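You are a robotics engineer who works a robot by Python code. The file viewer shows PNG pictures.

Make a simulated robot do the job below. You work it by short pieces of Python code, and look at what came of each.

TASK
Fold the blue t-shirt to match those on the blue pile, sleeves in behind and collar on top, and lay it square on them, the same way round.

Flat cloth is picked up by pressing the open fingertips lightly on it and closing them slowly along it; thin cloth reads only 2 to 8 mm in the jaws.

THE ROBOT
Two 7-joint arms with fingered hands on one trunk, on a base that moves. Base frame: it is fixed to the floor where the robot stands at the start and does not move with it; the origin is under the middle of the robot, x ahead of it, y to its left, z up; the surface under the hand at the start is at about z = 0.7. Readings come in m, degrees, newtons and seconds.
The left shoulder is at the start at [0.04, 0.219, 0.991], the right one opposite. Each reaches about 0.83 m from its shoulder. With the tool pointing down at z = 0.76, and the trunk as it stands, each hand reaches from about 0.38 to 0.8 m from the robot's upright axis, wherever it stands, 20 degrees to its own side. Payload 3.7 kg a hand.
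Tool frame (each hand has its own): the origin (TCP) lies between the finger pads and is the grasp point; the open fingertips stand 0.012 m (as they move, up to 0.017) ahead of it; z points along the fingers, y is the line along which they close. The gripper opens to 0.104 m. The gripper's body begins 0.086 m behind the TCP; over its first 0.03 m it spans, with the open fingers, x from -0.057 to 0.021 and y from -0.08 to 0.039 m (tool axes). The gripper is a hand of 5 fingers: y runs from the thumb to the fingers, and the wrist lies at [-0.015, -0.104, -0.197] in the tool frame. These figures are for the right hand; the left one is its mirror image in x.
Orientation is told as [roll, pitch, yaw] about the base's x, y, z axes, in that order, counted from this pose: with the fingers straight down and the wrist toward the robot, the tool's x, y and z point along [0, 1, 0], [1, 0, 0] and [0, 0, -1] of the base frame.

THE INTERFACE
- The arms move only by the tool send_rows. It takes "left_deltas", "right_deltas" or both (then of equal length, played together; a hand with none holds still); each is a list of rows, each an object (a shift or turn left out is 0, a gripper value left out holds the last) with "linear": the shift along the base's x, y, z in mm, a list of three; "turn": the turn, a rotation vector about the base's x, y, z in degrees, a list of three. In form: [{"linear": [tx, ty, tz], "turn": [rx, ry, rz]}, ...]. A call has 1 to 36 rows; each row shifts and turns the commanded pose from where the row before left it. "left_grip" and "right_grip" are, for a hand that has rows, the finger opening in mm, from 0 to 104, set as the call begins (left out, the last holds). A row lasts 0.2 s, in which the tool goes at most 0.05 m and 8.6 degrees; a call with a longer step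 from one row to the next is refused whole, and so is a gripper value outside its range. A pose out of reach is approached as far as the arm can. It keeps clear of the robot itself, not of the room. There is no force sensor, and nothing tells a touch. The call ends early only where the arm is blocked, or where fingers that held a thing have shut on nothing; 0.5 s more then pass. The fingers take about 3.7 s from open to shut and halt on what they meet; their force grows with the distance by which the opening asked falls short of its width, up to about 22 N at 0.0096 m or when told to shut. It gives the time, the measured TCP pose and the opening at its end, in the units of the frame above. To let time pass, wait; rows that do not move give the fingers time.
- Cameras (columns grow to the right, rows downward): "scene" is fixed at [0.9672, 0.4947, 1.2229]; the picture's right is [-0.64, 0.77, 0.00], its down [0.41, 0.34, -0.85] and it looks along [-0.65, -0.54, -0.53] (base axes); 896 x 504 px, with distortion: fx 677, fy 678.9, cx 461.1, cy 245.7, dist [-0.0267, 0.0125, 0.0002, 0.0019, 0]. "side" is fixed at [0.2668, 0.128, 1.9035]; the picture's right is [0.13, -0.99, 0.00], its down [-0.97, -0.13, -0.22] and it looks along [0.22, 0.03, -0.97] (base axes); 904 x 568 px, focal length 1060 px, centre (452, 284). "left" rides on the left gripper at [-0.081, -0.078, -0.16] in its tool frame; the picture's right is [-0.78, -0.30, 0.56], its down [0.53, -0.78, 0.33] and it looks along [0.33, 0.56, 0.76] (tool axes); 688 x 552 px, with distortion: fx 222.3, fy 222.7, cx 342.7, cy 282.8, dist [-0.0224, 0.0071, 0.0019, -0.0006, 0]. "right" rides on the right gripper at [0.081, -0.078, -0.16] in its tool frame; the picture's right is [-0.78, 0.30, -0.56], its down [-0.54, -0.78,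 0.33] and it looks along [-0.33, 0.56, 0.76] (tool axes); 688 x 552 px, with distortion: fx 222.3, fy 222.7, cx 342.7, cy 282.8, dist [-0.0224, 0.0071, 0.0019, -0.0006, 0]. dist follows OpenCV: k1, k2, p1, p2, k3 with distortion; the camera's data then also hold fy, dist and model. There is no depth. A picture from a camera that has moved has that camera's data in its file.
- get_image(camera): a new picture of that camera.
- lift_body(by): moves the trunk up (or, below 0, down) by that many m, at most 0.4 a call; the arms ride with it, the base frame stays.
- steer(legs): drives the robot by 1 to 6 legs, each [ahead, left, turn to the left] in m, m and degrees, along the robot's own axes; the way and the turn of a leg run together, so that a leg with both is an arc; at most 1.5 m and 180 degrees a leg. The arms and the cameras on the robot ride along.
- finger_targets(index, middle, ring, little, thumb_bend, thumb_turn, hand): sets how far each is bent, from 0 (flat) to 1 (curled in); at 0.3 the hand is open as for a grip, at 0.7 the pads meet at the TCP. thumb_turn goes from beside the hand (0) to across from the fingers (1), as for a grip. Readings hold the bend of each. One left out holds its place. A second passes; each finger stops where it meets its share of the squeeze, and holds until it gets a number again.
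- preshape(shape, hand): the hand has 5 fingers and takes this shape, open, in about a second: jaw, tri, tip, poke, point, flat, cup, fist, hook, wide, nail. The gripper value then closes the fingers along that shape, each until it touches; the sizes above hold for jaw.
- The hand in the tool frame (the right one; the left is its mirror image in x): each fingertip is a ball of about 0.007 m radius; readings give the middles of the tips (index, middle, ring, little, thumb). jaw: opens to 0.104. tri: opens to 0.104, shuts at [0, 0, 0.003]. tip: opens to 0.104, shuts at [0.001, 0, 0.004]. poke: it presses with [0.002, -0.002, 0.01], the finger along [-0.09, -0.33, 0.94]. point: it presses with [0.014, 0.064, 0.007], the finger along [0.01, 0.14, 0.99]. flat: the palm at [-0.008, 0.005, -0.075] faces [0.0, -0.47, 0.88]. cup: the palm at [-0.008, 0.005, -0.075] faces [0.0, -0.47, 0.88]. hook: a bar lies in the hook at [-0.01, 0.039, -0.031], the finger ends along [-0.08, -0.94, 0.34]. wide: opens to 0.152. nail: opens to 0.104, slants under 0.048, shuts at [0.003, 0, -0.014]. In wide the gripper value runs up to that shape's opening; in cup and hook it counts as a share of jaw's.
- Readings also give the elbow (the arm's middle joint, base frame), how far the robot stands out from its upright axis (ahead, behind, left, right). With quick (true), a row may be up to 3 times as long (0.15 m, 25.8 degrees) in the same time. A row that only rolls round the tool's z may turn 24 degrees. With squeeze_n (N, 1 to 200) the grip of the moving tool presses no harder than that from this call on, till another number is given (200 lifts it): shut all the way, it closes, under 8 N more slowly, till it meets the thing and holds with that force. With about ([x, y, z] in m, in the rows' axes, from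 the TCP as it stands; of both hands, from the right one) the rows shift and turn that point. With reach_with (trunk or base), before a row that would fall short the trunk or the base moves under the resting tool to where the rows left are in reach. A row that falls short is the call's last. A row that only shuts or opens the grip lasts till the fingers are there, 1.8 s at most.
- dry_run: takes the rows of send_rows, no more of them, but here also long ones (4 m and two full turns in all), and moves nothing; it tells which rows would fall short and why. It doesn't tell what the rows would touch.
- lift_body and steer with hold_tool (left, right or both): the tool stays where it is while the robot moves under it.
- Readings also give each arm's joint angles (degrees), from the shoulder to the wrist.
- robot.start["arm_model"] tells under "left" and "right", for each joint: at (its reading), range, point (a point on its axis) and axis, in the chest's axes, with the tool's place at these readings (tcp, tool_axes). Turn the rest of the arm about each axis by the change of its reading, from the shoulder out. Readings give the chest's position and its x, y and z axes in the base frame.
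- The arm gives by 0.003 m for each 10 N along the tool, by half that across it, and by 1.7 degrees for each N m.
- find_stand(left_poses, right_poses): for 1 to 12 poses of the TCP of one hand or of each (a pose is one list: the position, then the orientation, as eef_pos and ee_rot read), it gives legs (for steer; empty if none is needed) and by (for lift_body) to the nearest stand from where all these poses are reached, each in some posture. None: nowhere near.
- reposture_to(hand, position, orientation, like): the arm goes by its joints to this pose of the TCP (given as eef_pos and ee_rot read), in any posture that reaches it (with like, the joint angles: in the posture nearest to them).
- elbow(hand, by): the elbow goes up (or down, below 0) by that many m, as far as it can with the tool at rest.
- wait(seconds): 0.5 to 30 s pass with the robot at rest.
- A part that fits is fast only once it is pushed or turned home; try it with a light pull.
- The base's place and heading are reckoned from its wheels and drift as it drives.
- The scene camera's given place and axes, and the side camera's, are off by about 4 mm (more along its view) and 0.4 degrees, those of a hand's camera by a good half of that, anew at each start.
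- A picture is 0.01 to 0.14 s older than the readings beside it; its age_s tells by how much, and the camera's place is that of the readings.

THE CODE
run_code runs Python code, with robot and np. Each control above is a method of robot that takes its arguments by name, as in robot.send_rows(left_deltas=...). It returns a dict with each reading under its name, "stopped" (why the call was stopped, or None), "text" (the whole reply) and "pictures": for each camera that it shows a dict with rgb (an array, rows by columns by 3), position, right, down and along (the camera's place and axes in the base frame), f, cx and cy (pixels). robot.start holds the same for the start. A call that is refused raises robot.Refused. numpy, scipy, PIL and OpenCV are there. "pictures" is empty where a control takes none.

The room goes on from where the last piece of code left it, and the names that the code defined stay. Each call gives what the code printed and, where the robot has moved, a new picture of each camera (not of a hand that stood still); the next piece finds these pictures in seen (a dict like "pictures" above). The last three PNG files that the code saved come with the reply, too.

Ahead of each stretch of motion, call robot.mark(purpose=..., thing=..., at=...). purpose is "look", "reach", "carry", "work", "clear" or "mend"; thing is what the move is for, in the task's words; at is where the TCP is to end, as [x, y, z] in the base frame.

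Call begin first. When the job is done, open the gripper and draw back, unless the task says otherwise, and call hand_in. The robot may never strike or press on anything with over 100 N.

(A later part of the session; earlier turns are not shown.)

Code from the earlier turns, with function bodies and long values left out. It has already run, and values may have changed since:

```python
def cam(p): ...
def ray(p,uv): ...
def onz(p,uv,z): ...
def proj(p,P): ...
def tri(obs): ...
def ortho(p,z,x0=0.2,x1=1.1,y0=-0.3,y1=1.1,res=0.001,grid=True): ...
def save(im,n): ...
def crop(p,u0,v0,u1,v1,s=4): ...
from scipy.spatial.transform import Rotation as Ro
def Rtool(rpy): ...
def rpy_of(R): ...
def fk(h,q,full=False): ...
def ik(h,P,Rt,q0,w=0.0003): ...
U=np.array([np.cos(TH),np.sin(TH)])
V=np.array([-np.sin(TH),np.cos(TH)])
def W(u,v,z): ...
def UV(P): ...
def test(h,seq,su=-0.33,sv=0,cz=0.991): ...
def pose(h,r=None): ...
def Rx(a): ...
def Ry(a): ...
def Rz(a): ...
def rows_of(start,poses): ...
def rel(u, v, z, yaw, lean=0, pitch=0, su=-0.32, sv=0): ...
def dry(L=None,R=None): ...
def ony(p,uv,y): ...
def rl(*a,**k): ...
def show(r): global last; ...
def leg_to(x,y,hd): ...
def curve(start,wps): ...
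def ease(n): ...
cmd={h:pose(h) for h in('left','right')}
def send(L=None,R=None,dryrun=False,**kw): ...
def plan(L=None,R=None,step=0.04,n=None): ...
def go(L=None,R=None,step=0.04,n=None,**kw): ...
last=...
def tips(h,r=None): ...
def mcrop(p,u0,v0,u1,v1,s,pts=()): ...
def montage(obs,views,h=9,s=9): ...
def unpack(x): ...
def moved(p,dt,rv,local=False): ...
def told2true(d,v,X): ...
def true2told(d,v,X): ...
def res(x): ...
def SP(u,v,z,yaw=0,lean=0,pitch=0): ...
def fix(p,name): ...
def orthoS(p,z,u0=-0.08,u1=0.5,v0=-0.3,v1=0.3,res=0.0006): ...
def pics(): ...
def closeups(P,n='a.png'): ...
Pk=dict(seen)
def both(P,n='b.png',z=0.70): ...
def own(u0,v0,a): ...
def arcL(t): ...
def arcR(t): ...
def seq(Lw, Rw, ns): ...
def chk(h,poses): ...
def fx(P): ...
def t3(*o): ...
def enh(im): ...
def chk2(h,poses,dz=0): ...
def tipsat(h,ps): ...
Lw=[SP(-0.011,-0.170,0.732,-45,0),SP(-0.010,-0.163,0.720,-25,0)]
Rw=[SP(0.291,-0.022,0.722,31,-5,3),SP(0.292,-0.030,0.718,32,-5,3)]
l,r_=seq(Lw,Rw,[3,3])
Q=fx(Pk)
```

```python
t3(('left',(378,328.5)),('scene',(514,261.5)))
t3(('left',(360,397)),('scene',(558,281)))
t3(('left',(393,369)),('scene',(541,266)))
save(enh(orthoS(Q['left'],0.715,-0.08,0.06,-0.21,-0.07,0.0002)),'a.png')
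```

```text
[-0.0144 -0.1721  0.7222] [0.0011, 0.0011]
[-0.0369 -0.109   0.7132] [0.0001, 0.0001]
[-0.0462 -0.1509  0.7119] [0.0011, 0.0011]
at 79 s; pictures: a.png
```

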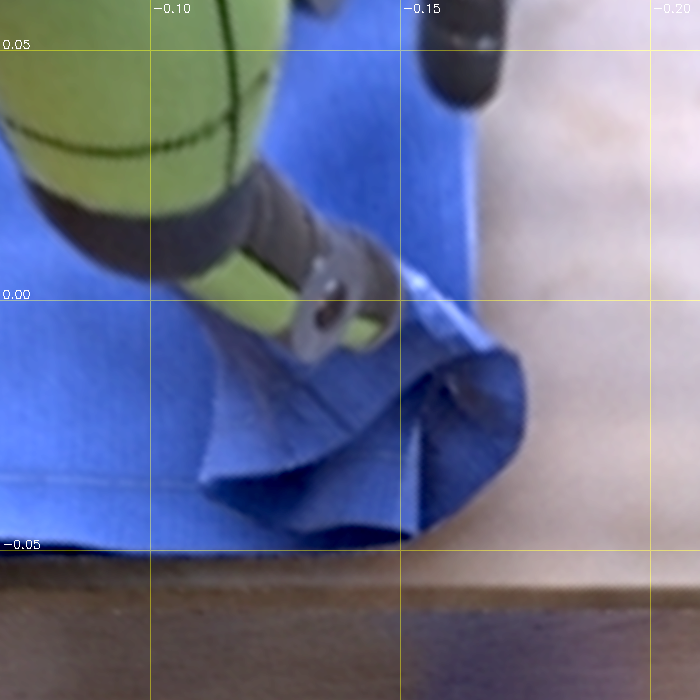

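```python
robot.mark(purpose='mend',thing='curled hem corner of the blue t-shirt',at=[float(x) for x in W(-0.036,-0.115,0.725)])
r=go([SP(-0.010,-0.164,0.742,-42,0),SP(-0.010,-0.164,0.7235,-45,0)],None,n=5)
r=send([cmd['left']],None,left_grip=0,squeeze_n=8)
l,_=seq([SP(-0.020,-0.145,0.731,-55,0,-5),SP(-0.034,-0.118,0.727,-70,0,-15)],None,[4,4])
if send(l,None,dryrun=True): r=send(l,None)
```

```text
stopped None
time 80.4
left_eef_pos [0.3321, 0.0682, 0.7242]
left_ee_rot [0.2, 0.1, -55.3]
left_width 0.0273
right_eef_pos [0.6433, 0.138, 0.7756]
right_ee_rot [5.2, 2.8, 20.2]
right_width 0.0304
robot x, y, heading [0.0709, 0.27, -9.3]
chest position [0.07, 0.2715, 0.9902]
left uvz [-0.0102 -0.1645] 0.7242 err [-0.2 -0.5  0.7] tips [0.0003, 0.019, 0.004] [-0.0005, -0.0197, 0.0032] [0.6, 0.93, 0.95, 0.96, 0.6, 1.0]
right uvz [ 0.284  -0.0412] 0.7756 err [-1.2 -1.   0.6] tips [0.0009, 0.0217, 0.0046] [-0.0002, -0.0229, 0.0036] [0.58, 0.93, 0.95, 0.97, 0.58, 1.0]
["left joints allow a turn about the tool's z of: [130.0, -70.0]"]
stopped None
time 82.7
left_eef_pos [0.3321, 0.0682, 0.7245]
left_ee_rot [0.1, 0.0, -55.1]
left_width 0.0
right_eef_pos [0.6433, 0.138, 0.7757]
right_ee_rot [5.2, 2.8, 20.2]
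right_width 0.0304
robot x, y, heading [0.0709, 0.27, -9.3]
chest position [0.0699, 0.2714, 0.9902]
left uvz [-0.0102 -0.1645] 0.7245 err [-0.2 -0.5  1. ] tips [-0.0019, 0.0028, 0.0044] [0.0007, -0.0118, 0.0037] [0.7, 0.96, 0.98, 0.99, 0.67, 1.0]
right uvz [ 0.284  -0.0412] 0.7757 err [-1.2 -1.   0.7] tips [0.0009, 0.0217, 0.0046] [-0.0002, -0.0229, 0.0036] [0.58, 0.93, 0.95, 0.97, 0.58, 1.0]
["left joints allow a turn about the tool's z of: [130.0, -70.0]"]
dry ok
stopped None
time 85.1
left_eef_pos [0.3166, 0.1181, 0.7283]
left_ee_rot [0.1, -14.9, -80.1]
left_width 0.0006
right_eef_pos [0.6434, 0.1384, 0.7757]
right_ee_rot [5.2, 2.8, 20.2]
right_width 0.0304
robot x, y, heading [0.0709, 0.27, -9.3]
chest position [0.0697, 0.272, 0.9912]
left uvz [-0.0342 -0.1181] 0.7283 err [-0.2 -0.1  1.3] tips [-0.0029, 0.003, 0.0045] [-0.0011, -0.0108, 0.0032] [0.7, 1.0, 1.0, 1.0, 0.67, 1.0]
right uvz [ 0.284  -0.0408] 0.7757 err [-1.1 -0.6  0.7] tips [0.0009, 0.0217, 0.0046] [-0.0002, -0.0229, 0.0036] [0.58, 0.93, 0.95, 0.97, 0.58, 1.0]
["left joints allow a turn about the tool's z of: [80.0, -60.0]"]
at 85 s; pictures: scene, left, side
```

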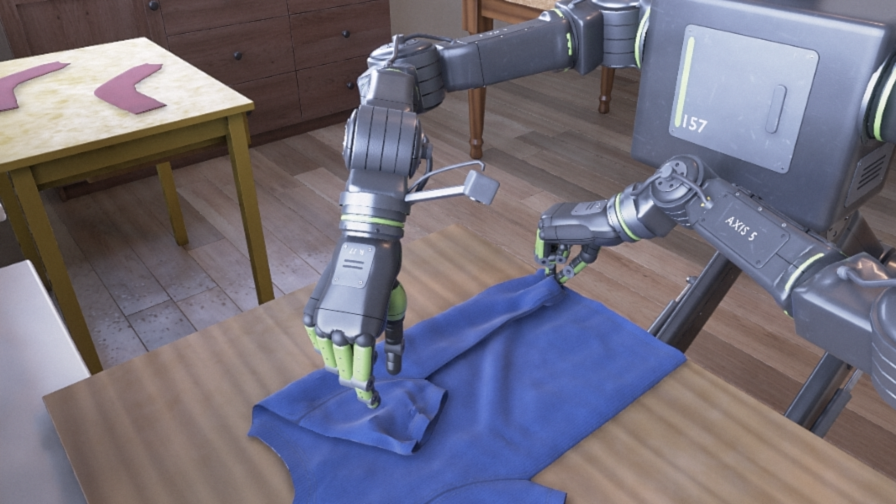

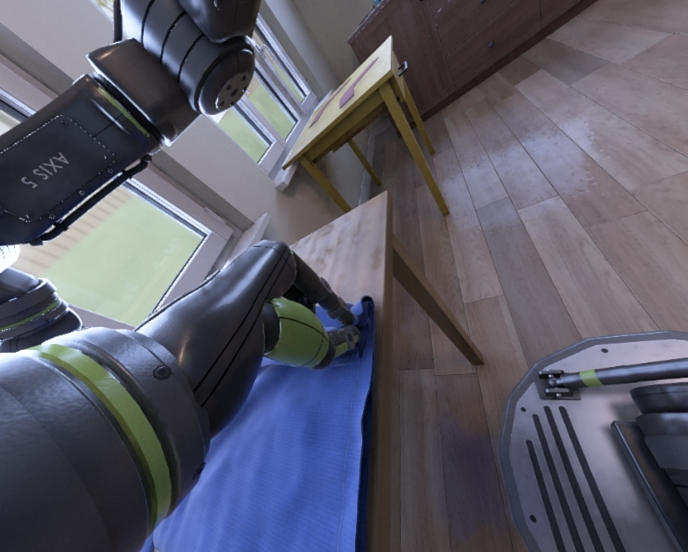

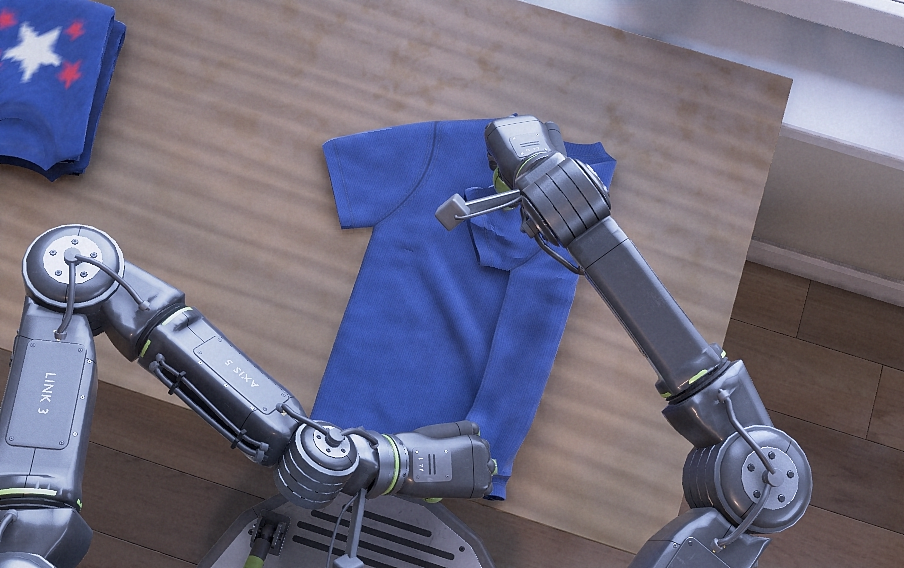

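```python
Pk.update(seen);Q=fx(Pk);both(Pk)
save(enh(mcrop(Q['left'],270,260,470,460,4)),'a.png')
save(enh(mcrop(Q['scene'],420,220,640,400,5)),'c.png')
```

```text
at 85 s; pictures: b.png, a.png, c.png
```

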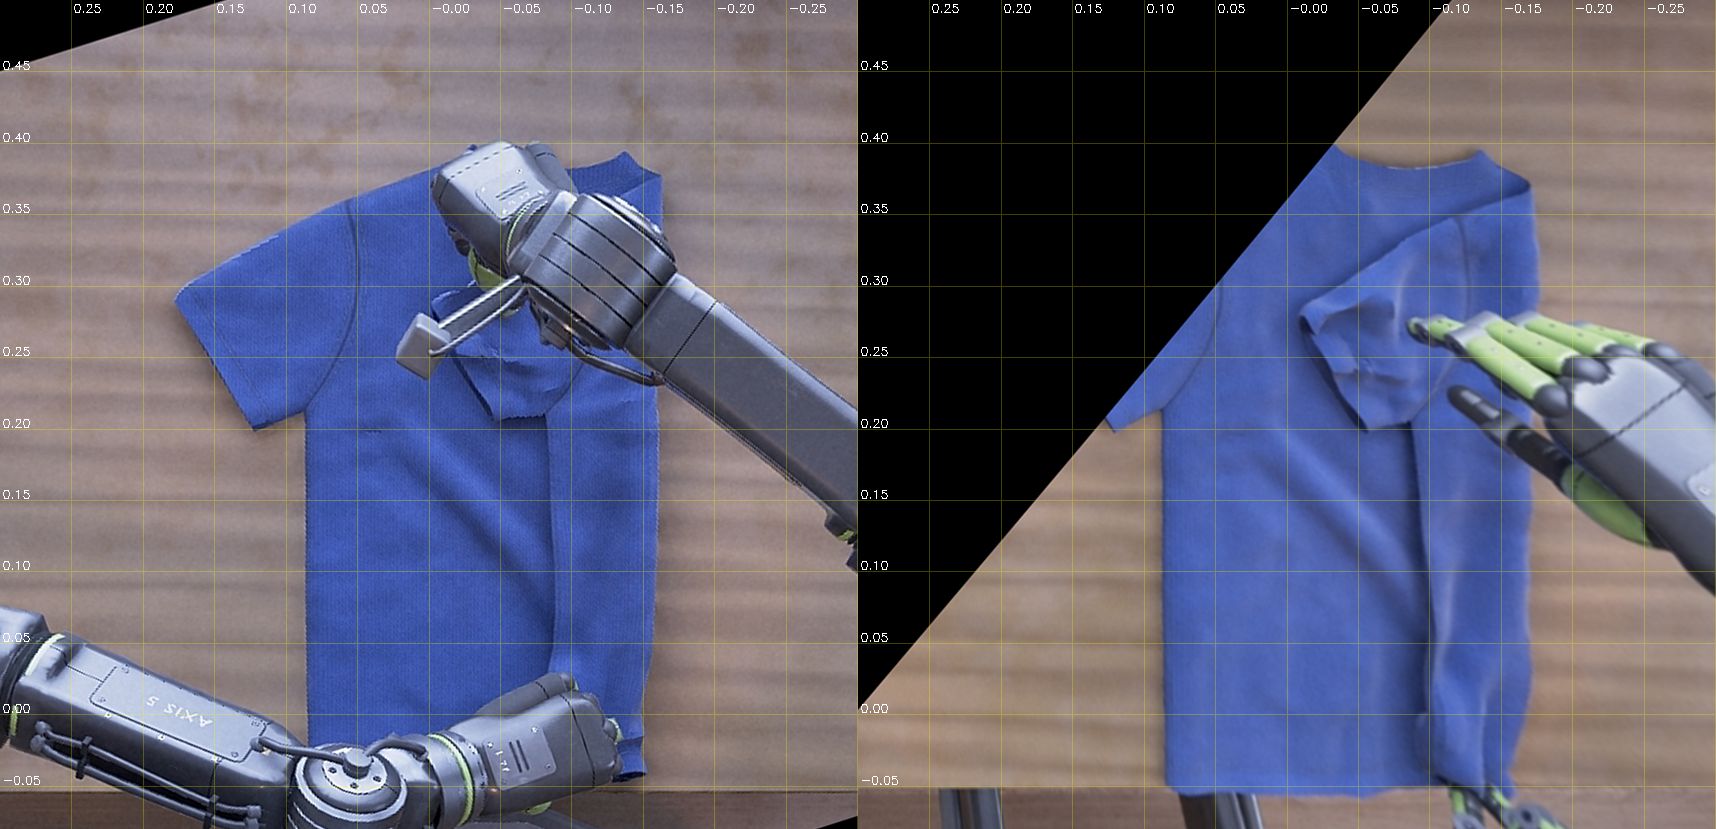

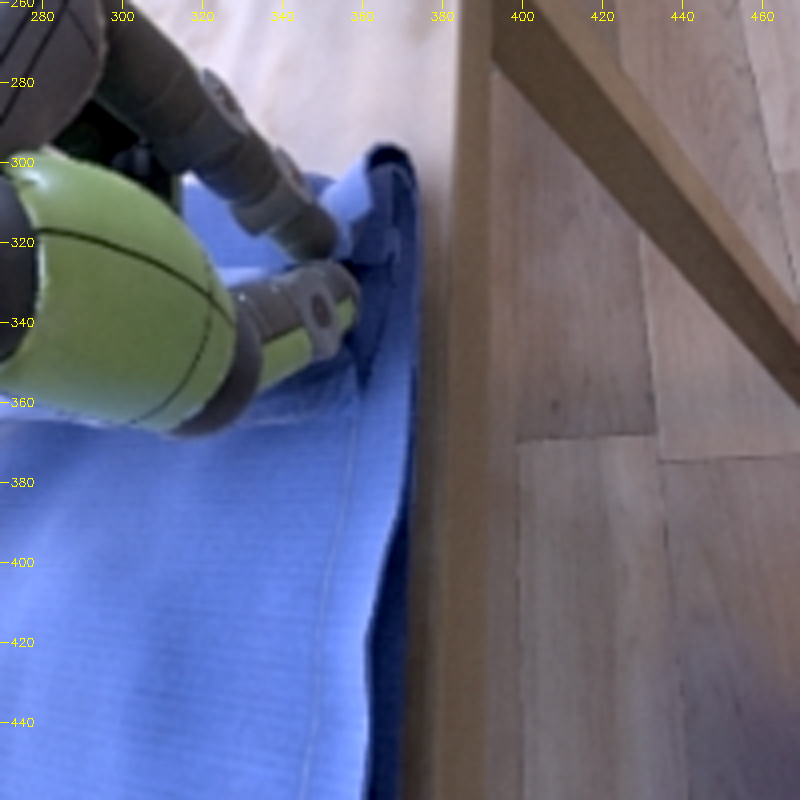

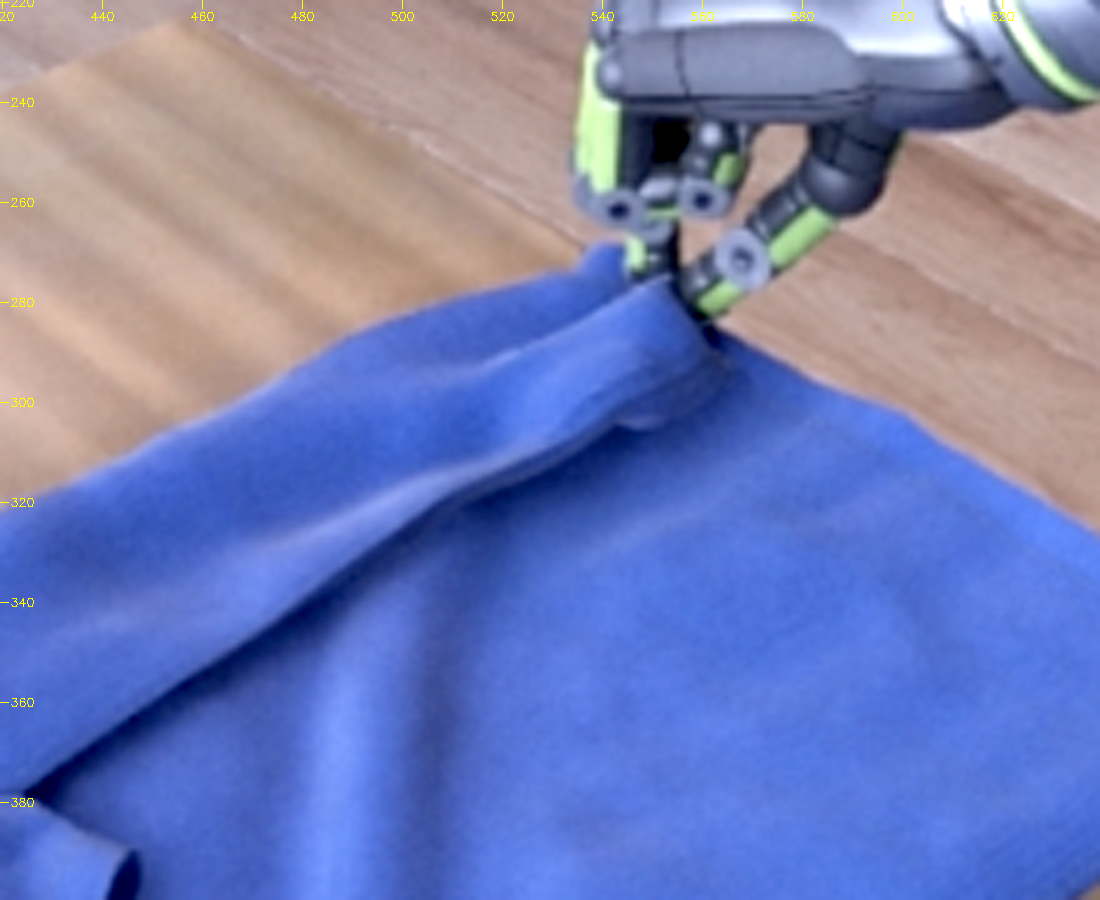

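```python
F=own(-0.050,-0.081,-0.3)
def FP(u,v,z,yaw,tilt=0,pitch=0):
    # tilt>0: hand body tips to the right about the shirt's long axis
    p,R=F(u,v,z,yaw,0,pitch);a=np.r_[U,0]
    return p,Ro.from_rotvec(a*np.radians(tilt)).as_matrix()@R
for yw in(65,75,85):
    print(yw)
    chk('right',[FP(0.1,0.0,0.82,45),FP(0.02,0.148,0.76,yw),FP(0.02,0.148,0.71,yw),FP(0.02,0.10,0.75,yw,15),FP(0.02,0.05,0.735,yw,40)])
chk('left',[FP(0.1,0.25,0.82,-70),FP(0.334,0.23,0.71,-85),FP(0.334,0.10,0.82,-85,10),FP(0.334,-0.02,0.745,-85,30),FP(0.334,-0.02,0.745,-85,45),FP(0.334,-0.02,0.745,-75,45)])
```

```text
65
right [  82.   49.  -75.  138. -113.   74. -134.] e 0.000 0.0 elbow [-0.04 -0.45  0.96] wrist [-0.01 -0.17  1.02] cam [-0.06 -0.08  0.98]
right [  75.   19.  -86.  132. -129.   74. -130.] e 0.000 0.0 elbow [ 0.04 -0.31  0.91] wrist [-0.06 -0.03  0.96] cam [-0.14  0.03  0.92]
right [  69.   20.  -92.  130. -138.   71. -131.] e 0.000 0.0 elbow [ 0.02 -0.31  0.88] wrist [-0.06 -0.03  0.91] cam [-0.14  0.03  0.87]
right [  66.   41.  -87.  142. -140.   53. -134.] e 0.000 0.0 elbow [-0.03 -0.42  0.89] wrist [-0.06 -0.13  0.91] cam [-0.14 -0.06  0.9 ]
right [  48.   65.  -89.  137. -149.    4. -143.] e 0.000 0.0 elbow [-0.14 -0.51  0.89] wrist [-0.06 -0.24  0.82] cam [-0.14 -0.16  0.83]
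75
right [  82.   49.  -75.  138. -113.   74. -134.] e 0.000 0.0 elbow [-0.04 -0.45  0.96] wrist [-0.01 -0.17  1.02] cam [-0.06 -0.08  0.98]
right [  76.   21.  -85.  130. -122.   68. -143.] e 0.000 0.0 elbow [ 0.03 -0.32  0.92] wrist [-0.04 -0.04  0.96] cam [-0.13  0.01  0.92]
right [  70.   22.  -91.  128. -130.   64. -144.] e 0.000 0.0 elbow [ 0.02 -0.32  0.89] wrist [-0.04 -0.04  0.91] cam [-0.13  0.01  0.87]
right [  67.   43.  -86.  139. -129.   46. -150.] e 0.000 0.0 elbow [-0.03 -0.43  0.9 ] wrist [-0.04 -0.13  0.91] cam [-0.13 -0.07  0.89]
right [  69.   63. -109.  133. -142.   -6. -153.] e 0.000 0.0 elbow [-0.11 -0.5   0.93] wrist [-0.04 -0.24  0.82] cam [-0.13 -0.18  0.82]
85
right [  82.   49.  -75.  138. -113.   74. -134.] e 0.000 0.0 elbow [-0.04 -0.45  0.96] wrist [-0.01 -0.17  1.02] cam [-0.06 -0.08  0.98]
right [  76.   22.  -85.  127. -114.   63. -157.] e 0.000 0.0 elbow [ 0.03 -0.32  0.92] wrist [-0.02 -0.04  0.96] cam [-0.12 -0.    0.92]
right [  70.   22.  -90.  125. -122.   60. -159.] e 0.000 0.0 elbow [ 0.02 -0.33  0.89] wrist [-0.02 -0.04  0.91] cam [-0.12 -0.    0.87]
right [  68.   43.  -85.  136. -117.   43. -169.] e 0.000 0.0 elbow [-0.03 -0.43  0.9 ] wrist [-0.02 -0.13  0.91] cam [-0.12 -0.09  0.89]
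right [  84.   58. -125.  130. -142.  -15. -157.] e 0.000 0.0 elbow [-0.08 -0.49  0.96] wrist [-0.02 -0.24  0.82] cam [-0.12 -0.19  0.81]
left [ 81.  70. -74. 128. 101. -62. -16.] e 0.000 0.0 elbow [-0.15  0.5   0.98] wrist [0.03 0.27 1.02] cam [-0.05  0.21  0.98]
left [ 75.  27. -73.  51. 108. -74. -70.] e 0.000 0.0 elbow [0.01 0.34 0.92] wrist [0.29 0.25 0.91] cam [0.2  0.22 0.87]
left [ 90.   9. -79.  48. 102. -79. -49.] e 0.000 0.0 elbow [0.05 0.25 0.99] wrist [0.29 0.09 1.03] cam [0.2  0.06 0.99]
left [ 88. -21. -90.  19.  92. -76. -47.] e 0.016 5.1 elbow [0.02 0.08 0.98] wrist [ 0.26 -0.09  0.97] cam [ 0.2  -0.12  0.92]
left [ 87. -21. -90.  27.  80. -82. -40.] e 0.032 10.4 elbow [0.02 0.08 0.98] wrist [ 0.24 -0.12  0.97] cam [ 0.2  -0.17  0.91]
left [ 87. -21. -90.  29.  75. -80. -30.] e 0.026 8.5 elbow [0.02 0.08 0.98] wrist [ 0.23 -0.13  0.96] cam [ 0.19 -0.18  0.9 ]
at 85 s; pictures: none, as the robot has not moved
```

```python
print('foot',UV(onz(Q['left'],[(472,364),(483,364)],0.0)))
print('base',UV(onz(Q['left'],[(500,440),(505,395),(530,365),(580,338),(650,330)],0.17)), UV(np.array([[0.0709,0.27]])))
def chk3(h,poses,du=0,dv=0,dz=0):
    sv=last['chest position'];last['chest position']=list(np.array(sv)+np.r_[du*U+dv*V,dz]);chk(h,poses);last['chest position']=sv
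chk3('right',[FP(0.02,0.148,0.76,80),FP(0.02,0.148,0.71,80),FP(0.02,0.10,0.75,80,15),FP(0.02,0.07,0.745,80,30),FP(0.02,0.05,0.735,80,40),FP(0.02,0.0,0.78,80,40)],0,-0.09)
chk3('left',[FP(0.334,0.23,0.71,-85),FP(0.334,0.10,0.82,-85,10),FP(0.334,-0.02,0.745,-85,30),FP(0.334,-0.02,0.745,-85,45),FP(0.334,-0.05,0.78,-85,45)],0,-0.09)
```

```text
foot [[ 0.00802389 -0.29819923]
 [-0.02491464 -0.29598902]]
base [[-0.05054934 -0.07739423]
 [-0.08167983 -0.16951641]
 [-0.14821706 -0.23563876]
 [-0.25451651 -0.28902561]
 [-0.35715857 -0.29271792]] [[-0.3026945  -0.01166545]]
right [  77.    4.  -87.  114. -120.   66. -147.] e 0.000 0.0 elbow [ 0.05 -0.32  0.92] wrist [-0.03 -0.04  0.96] cam [-0.12  0.    0.92]
right [  72.    5.  -92.  113. -127.   62. -147.] e 0.000 0.0 elbow [ 0.04 -0.32  0.89] wrist [-0.03 -0.04  0.91] cam [-0.12  0.    0.87]
right [  68.   23.  -87.  128. -132.   50. -148.] e 0.000 0.0 elbow [ 0.02 -0.42  0.88] wrist [-0.03 -0.13  0.91] cam [-0.12 -0.08  0.89]
right [  58.   38.  -87.  132. -138.   29. -155.] e 0.000 0.0 elbow [-0.04 -0.49  0.85] wrist [-0.03 -0.2   0.86] cam [-0.12 -0.15  0.85]
right [  53.   45.  -90.  129. -141.   10. -159.] e 0.000 0.0 elbow [-0.07 -0.53  0.85] wrist [-0.03 -0.24  0.82] cam [-0.12 -0.18  0.82]
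right [  72.   57. -102.  137. -134.    3. -157.] e 0.000 0.0 elbow [-0.08 -0.57  0.93] wrist [-0.03 -0.29  0.86] cam [-0.12 -0.23  0.86]
left [ 68.  29. -51.  43.  94. -87. -80.] e 0.000 0.0 elbow [-0.    0.26  0.9 ] wrist [0.29 0.25 0.91] cam [0.2  0.22 0.87]
left [ 81.  18. -57.  54.  86. -91. -53.] e 0.000 0.0 elbow [0.03 0.2  0.95] wrist [0.29 0.09 1.03] cam [0.2  0.06 0.99]
left [ 83. -12. -71.  25.  73. -86. -52.] e 0.000 0.0 elbow [0.04 0.04 0.96] wrist [ 0.29 -0.11  0.97] cam [ 0.2  -0.12  0.92]
left [ 87. -21. -88.  14.  78. -87. -52.] e 0.008 2.7 elbow [ 0.02 -0.01  0.97] wrist [ 0.27 -0.16  0.96] cam [ 0.2  -0.17  0.91]
left [ 91. -21. -90.  19.  82. -88. -48.] e 0.015 4.8 elbow [ 0.02 -0.01  0.99] wrist [ 0.26 -0.18  1.  ] cam [ 0.2  -0.2   0.94]
at 85 s; pictures: none, as the robot has not moved
```

```python
robot.mark(purpose='clear',thing='hem corner of the blue t-shirt',at=[float(x) for x in W(0.0,0.10,0.82)])
r=send([cmd['left']],None,left_grip=26)
l,r_=seq([SP(-0.034,-0.110,0.765,-70,0,-12),SP(-0.015,0.0,0.81,-70,0,-5),SP(0.03,0.14,0.82,-72,0,0)],[SP(0.275,-0.04,0.79,32,-4,3),SP(0.24,-0.03,0.815,38,-2,2),SP(0.19,-0.02,0.82,45,0,0)],[2,4,4])
if send(l,r_,dryrun=True):
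    r=send(l,r_)
    robot.mark(purpose='reach',thing='left sleeve and hem of the blue t-shirt',at=[float(x) for x in F(0.334,0.23,0.71)[0]])
    r=robot.steer(legs=[[-0.002,-0.09,0]]);show(r)
    cmd={h:pose(h) for h in('left','right')}
    print(UV(np.array([r['robot x, y, heading'][:2]])))
```

```text
stopped None
time 86.4
left_eef_pos [0.3168, 0.1179, 0.7281]
left_ee_rot [0.0, -14.8, -80.0]
left_width 0.0273
right_eef_pos [0.6434, 0.1385, 0.7757]
right_ee_rot [5.2, 2.8, 20.2]
right_width 0.0304
robot x, y, heading [0.0709, 0.27, -9.3]
chest position [0.0697, 0.2719, 0.9912]
left uvz [-0.0339 -0.1183] 0.7281 err [ 0.  -0.3  1.1] tips [-0.0001, 0.0195, 0.0039] [0.0007, -0.021, 0.0026] [0.59, 0.93, 0.96, 0.97, 0.59, 1.0]
right uvz [ 0.284  -0.0407] 0.7757 err [-1.1 -0.5  0.7] tips [0.0009, 0.0217, 0.0046] [-0.0002, -0.0229, 0.0036] [0.58, 0.93, 0.95, 0.97, 0.58, 1.0]
["left joints allow a turn about the tool's z of: [80.0, -60.0]"]
dry ok
stopped None
time 90.0
left_eef_pos [0.4249, 0.3597, 0.8212]
left_ee_rot [-0.3, 0.0, -82.1]
left_width 0.0273
right_eef_pos [0.5538, 0.1744, 0.8209]
right_ee_rot [0.2, -0.2, 34.5]
right_width 0.0304
robot x, y, heading [0.0709, 0.27, -9.3]
chest position [0.0693, 0.2728, 0.9904]
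left uvz [0.0301 0.1387] 0.8212 err [-0.1 -1.3  1.2] tips [-0.0001, 0.0195, 0.0039] [0.0007, -0.021, 0.0026] [0.59, 0.93, 0.95, 0.97, 0.59, 1.0]
right uvz [ 0.1895 -0.0211] 0.8209 err [-0.7 -1.   0.9] tips [0.0009, 0.0217, 0.0046] [-0.0002, -0.0229, 0.0036] [0.58, 0.93, 0.95, 0.97, 0.58, 1.0]
["left joints allow a turn about the tool's z of: [190.0, -30.0]", "right joints allow a turn about the tool's z of: [340.0, -10.0]"]
stopped None
time 91.7
left_eef_pos [0.4081, 0.2709, 0.8205]
left_ee_rot [0.0, 0.0, -82.0]
left_width 0.0273
right_eef_pos [0.5372, 0.086, 0.8213]
right_ee_rot [0.1, 0.0, 34.8]
right_width 0.0304
robot x, y, heading [0.0527, 0.179, -8.8]
chest position [0.0529, 0.1834, 0.9904]
[[-0.30465408 -0.10444691]]
at 92 s; pictures: scene, right, left, side
```

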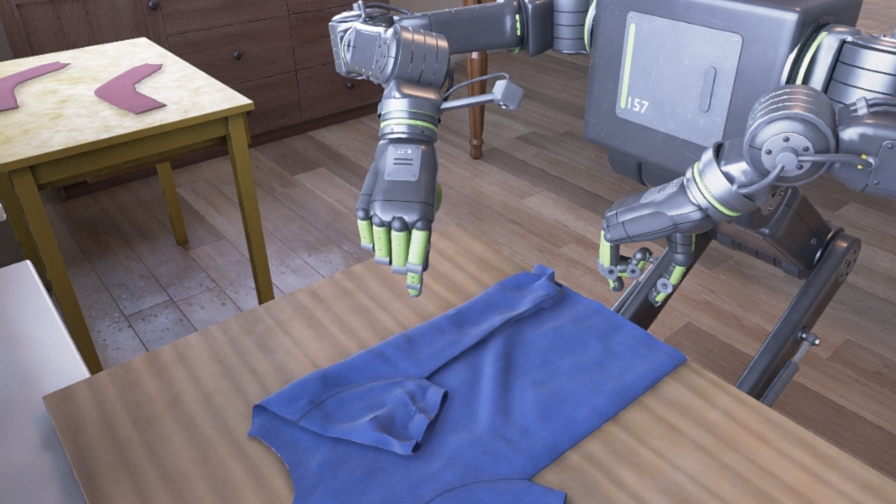

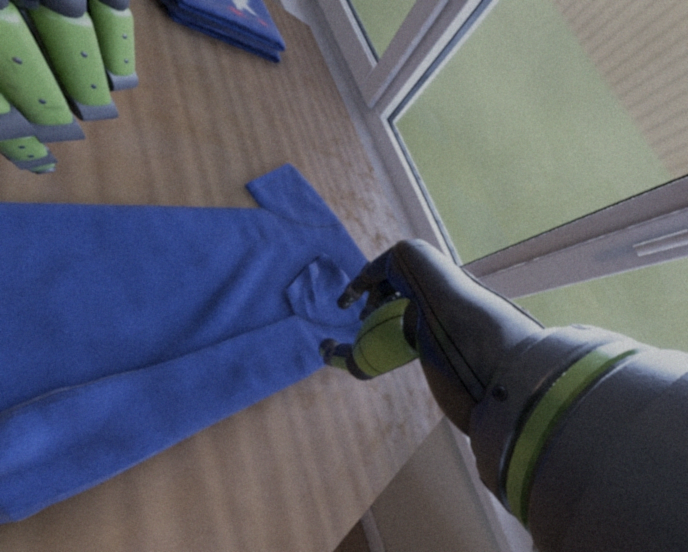

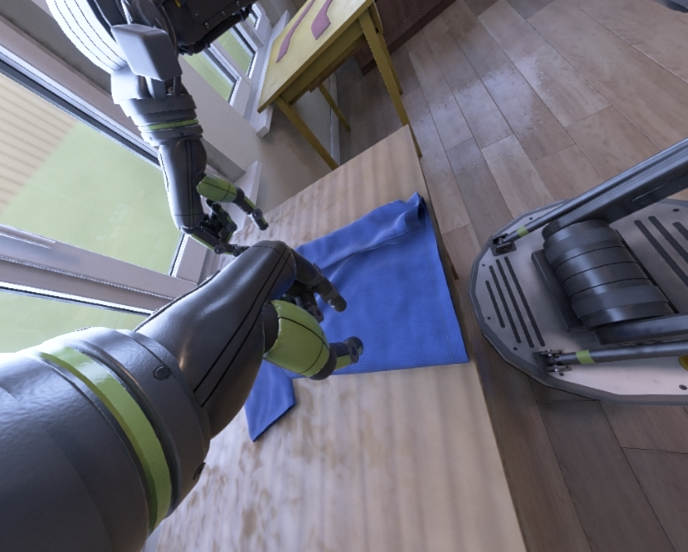

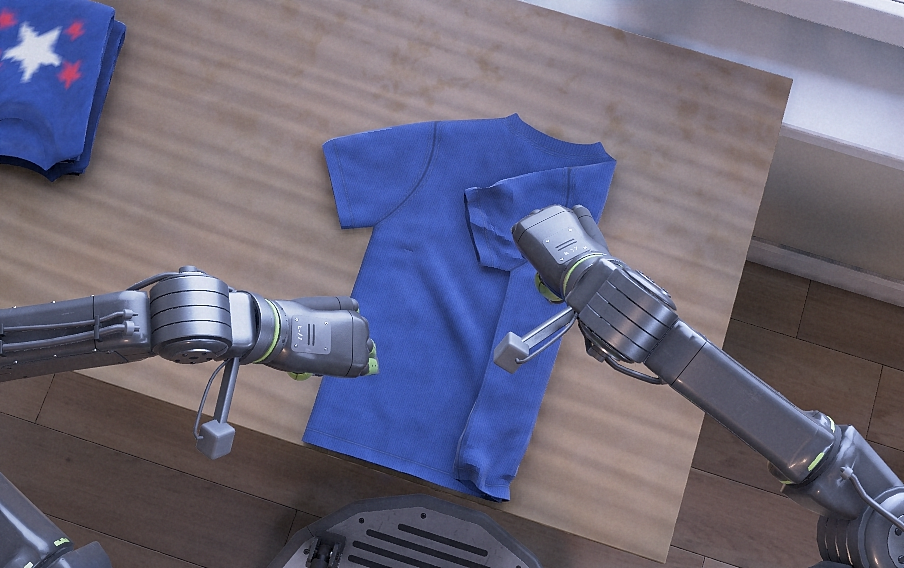

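```python
Pk.update(seen);Q=fx(Pk);both(Pk)
save(np.hstack([orthoS(Q['left'],0.70,res=0.0007),orthoS(Q['right'],0.70,res=0.0007)]),'a.png')
save(enh(mcrop(Q['scene'],440,230,700,400,5)),'c.png')
```

```text
at 92 s; pictures: b.png, a.png, c.png
```

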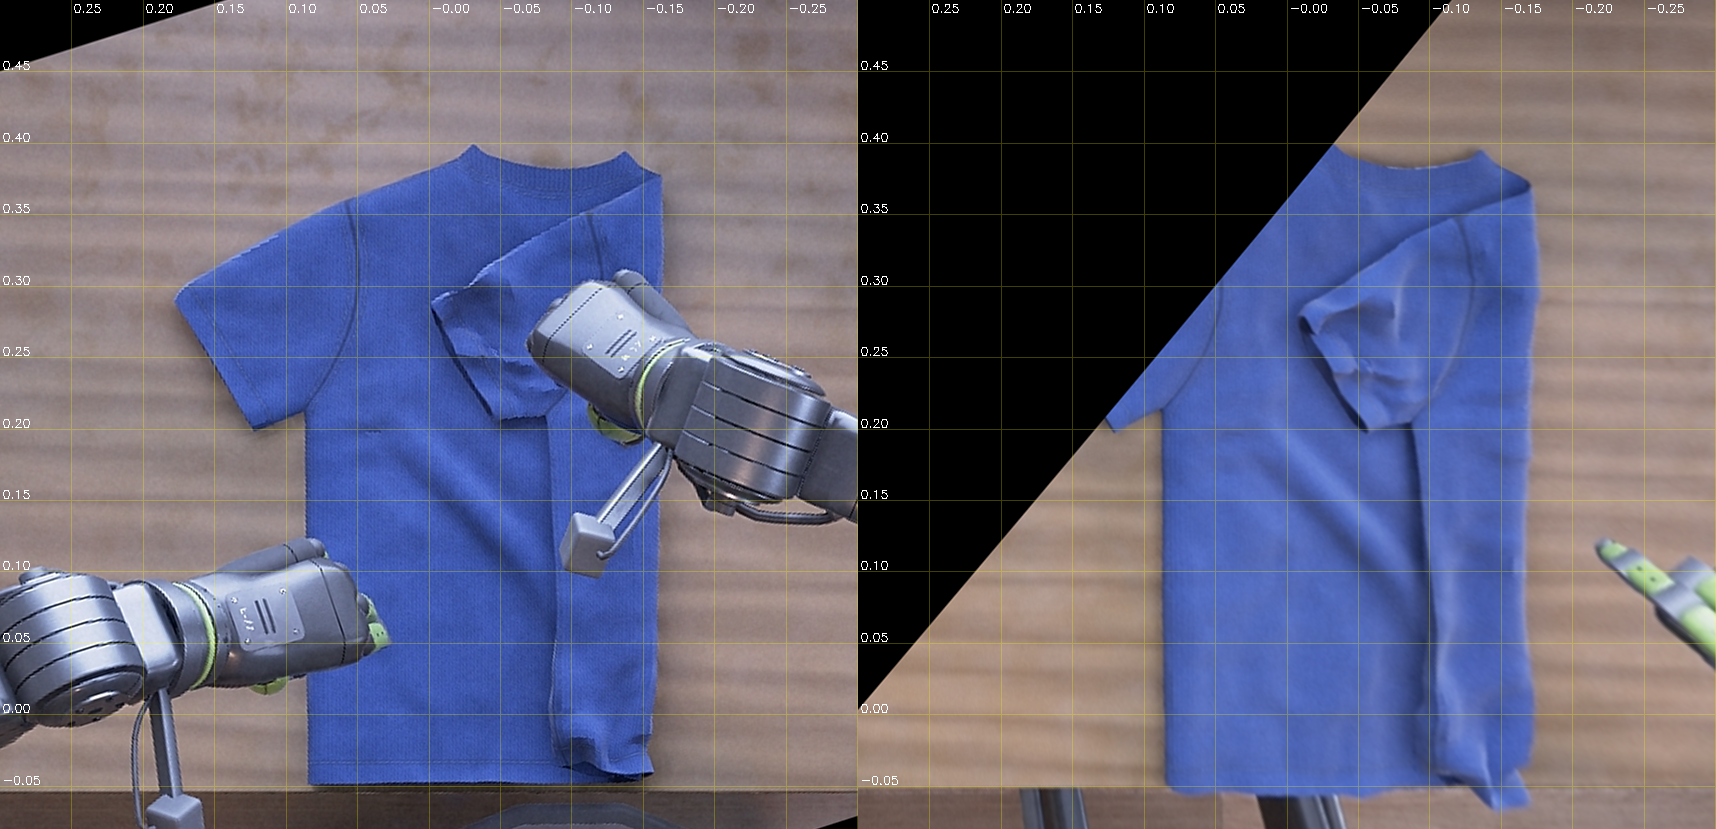

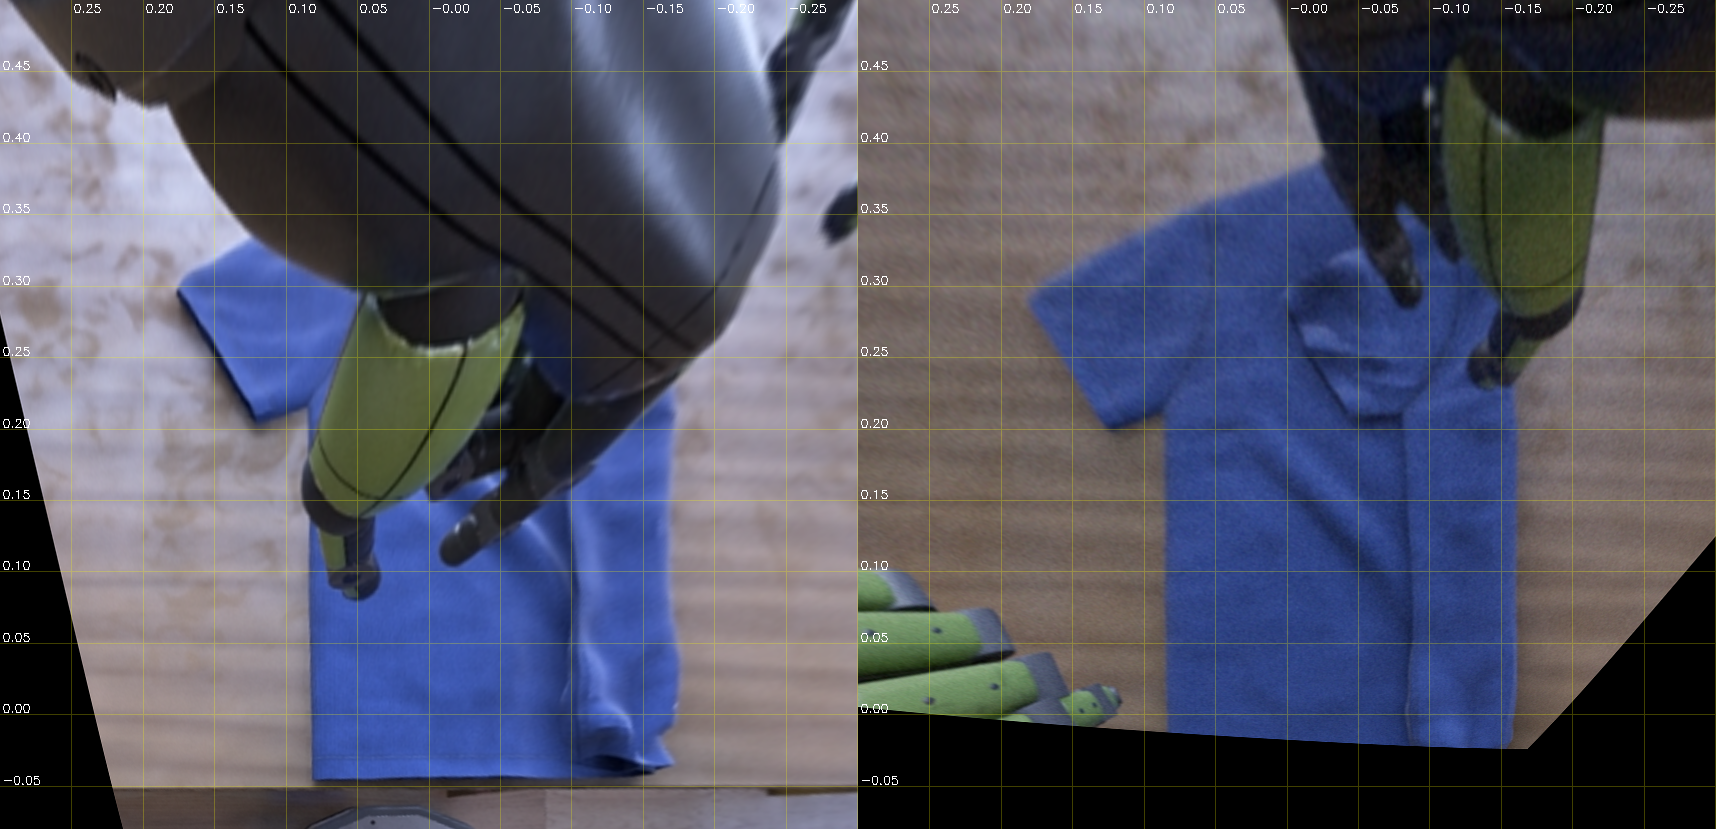

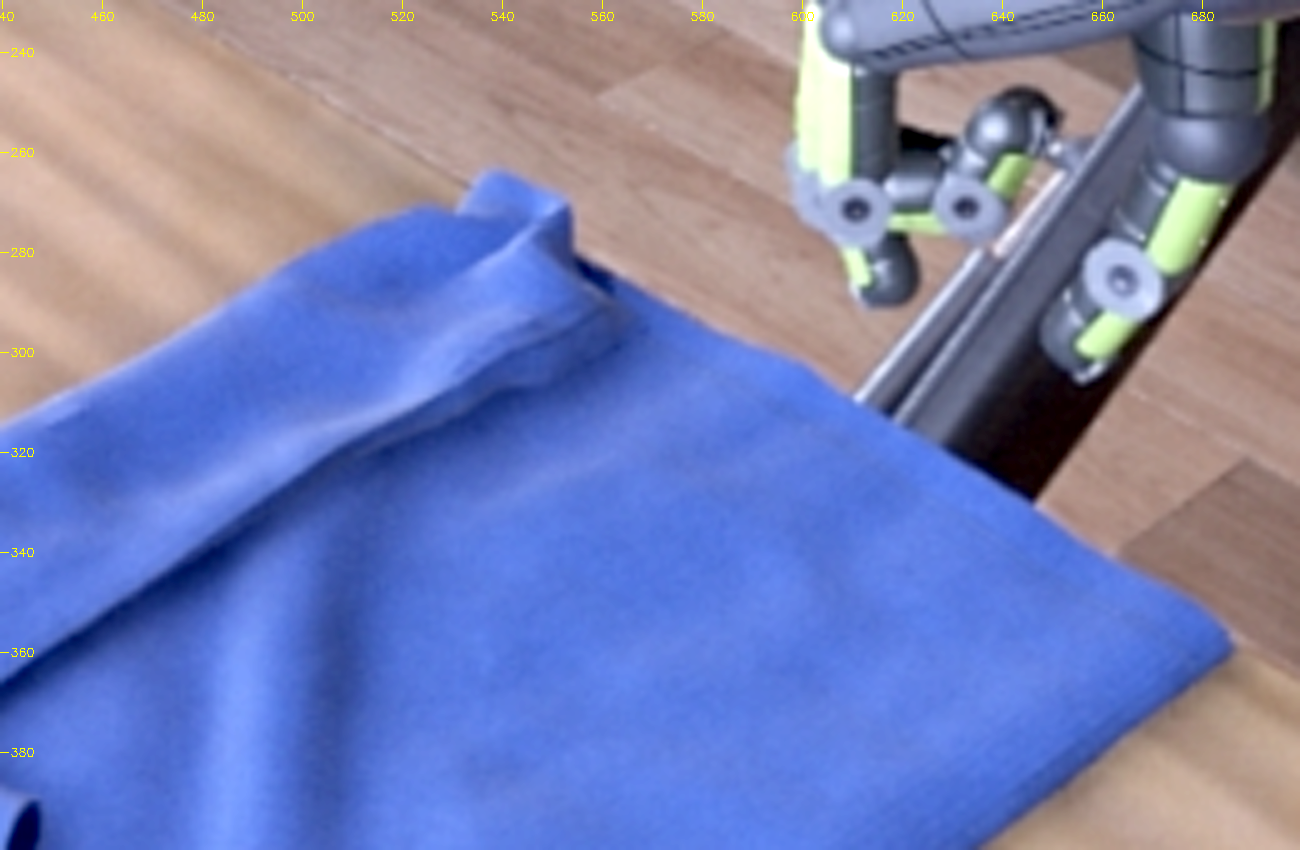

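```python
gL=(0.292,0.148);gR=(-0.022,0.065)
l,r_=seq([SP(0.16,0.15,0.82,-72),SP(0.28,0.152,0.775,-70),SP(*gL,0.738,-70,0,-0.5)],[SP(0.10,-0.09,0.82,55),SP(0.0,0.02,0.79,75),SP(*gR,0.738,80,0,1)],[5,5,4])
if send(l,r_,dryrun=True): r=send(l,r_,left_grip=26,right_grip=21)
```

```text
dry ok
stopped None
time 95.3
left_eef_pos [0.6841, 0.3235, 0.7381]
left_ee_rot [-0.1, -0.4, -80.1]
left_width 0.0273
right_eef_pos [0.3611, 0.2962, 0.738]
right_ee_rot [0.3, 1.1, 70.1]
right_width 0.0221
robot x, y, heading [0.0527, 0.179, -8.8]
chest position [0.0538, 0.1841, 0.9896]
left uvz [0.2916 0.1485] 0.7381 err [-0.3  0.6  0.1] tips [-0.0001, 0.0195, 0.0039] [0.0007, -0.021, 0.0026] [0.59, 0.93, 0.95, 0.97, 0.59, 1.0]
right uvz [-0.0216  0.065 ] 0.738 err [ 0.4 -0.1  0. ] tips [0.0012, 0.0172, 0.0041] [0.0003, -0.0178, 0.0035] [0.62, 0.93, 0.95, 0.96, 0.62, 1.0]
["left joints allow a turn about the tool's z of: [30.0, -190.0]", "right joints allow a turn about the tool's z of: [90.0, -10.0]"]
at 95 s; pictures: scene, right, left, side
```

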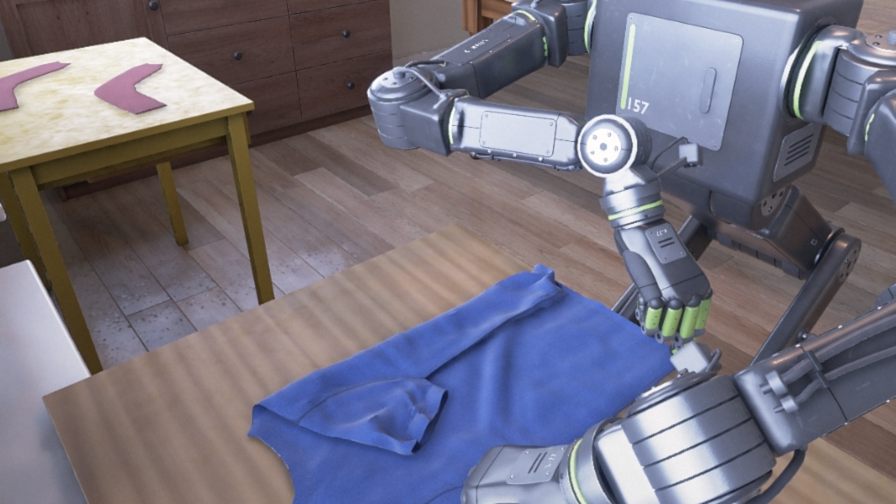

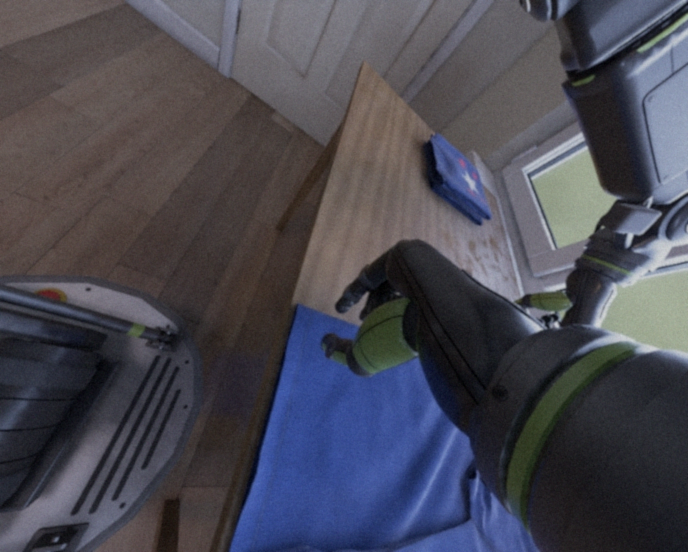

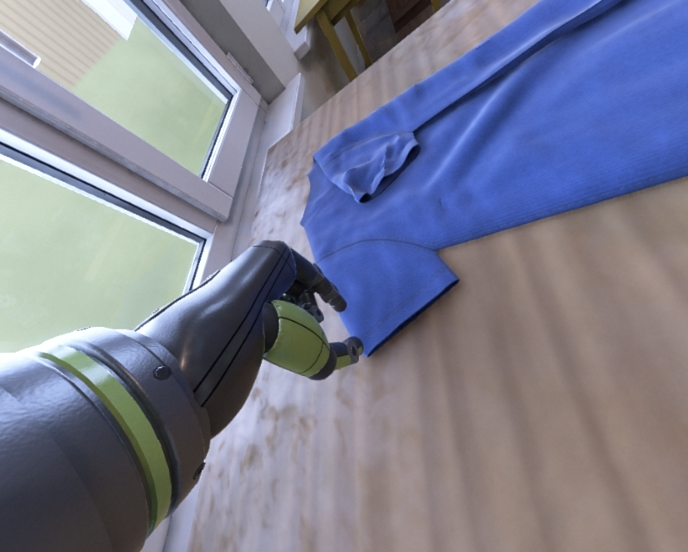

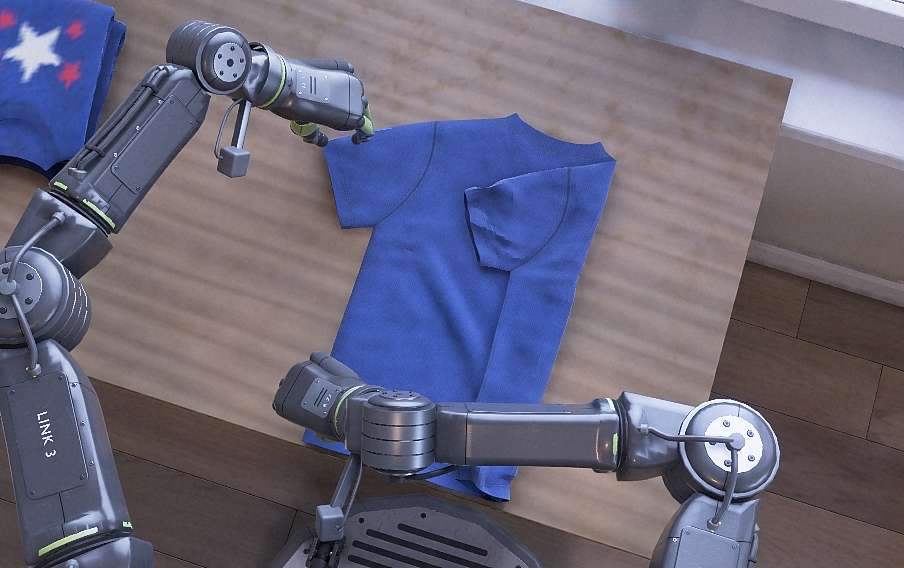

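```python
Pk.update(seen);Q=fx(Pk)
TL=tipsat('left',SP(*gL,0.712,-70,0,-0.5));TR=tipsat('right',SP(*gR,0.71,80,0,1));print(UV(TL),UV(TR))
save(np.hstack([enh(mcrop(Q['left'],280,260,430,410,5,TL)),enh(mcrop(Q['right'],260,260,410,410,5,TR))]),'a.png')
save(np.hstack([orthoS(Q['left'],0.704,0.2,0.35,0.07,0.22,0.00025),orthoS(Q['right'],0.702,-0.08,0.07,0.0,0.15,0.00025)[:600,:600]]),'b.png')
```

```text
[[0.29858681 0.12961051]
 [0.2854834  0.16795089]] [[-0.0202079   0.08207402]
 [-0.02539652  0.04746503]]
at 95 s; pictures: a.png, b.png
```

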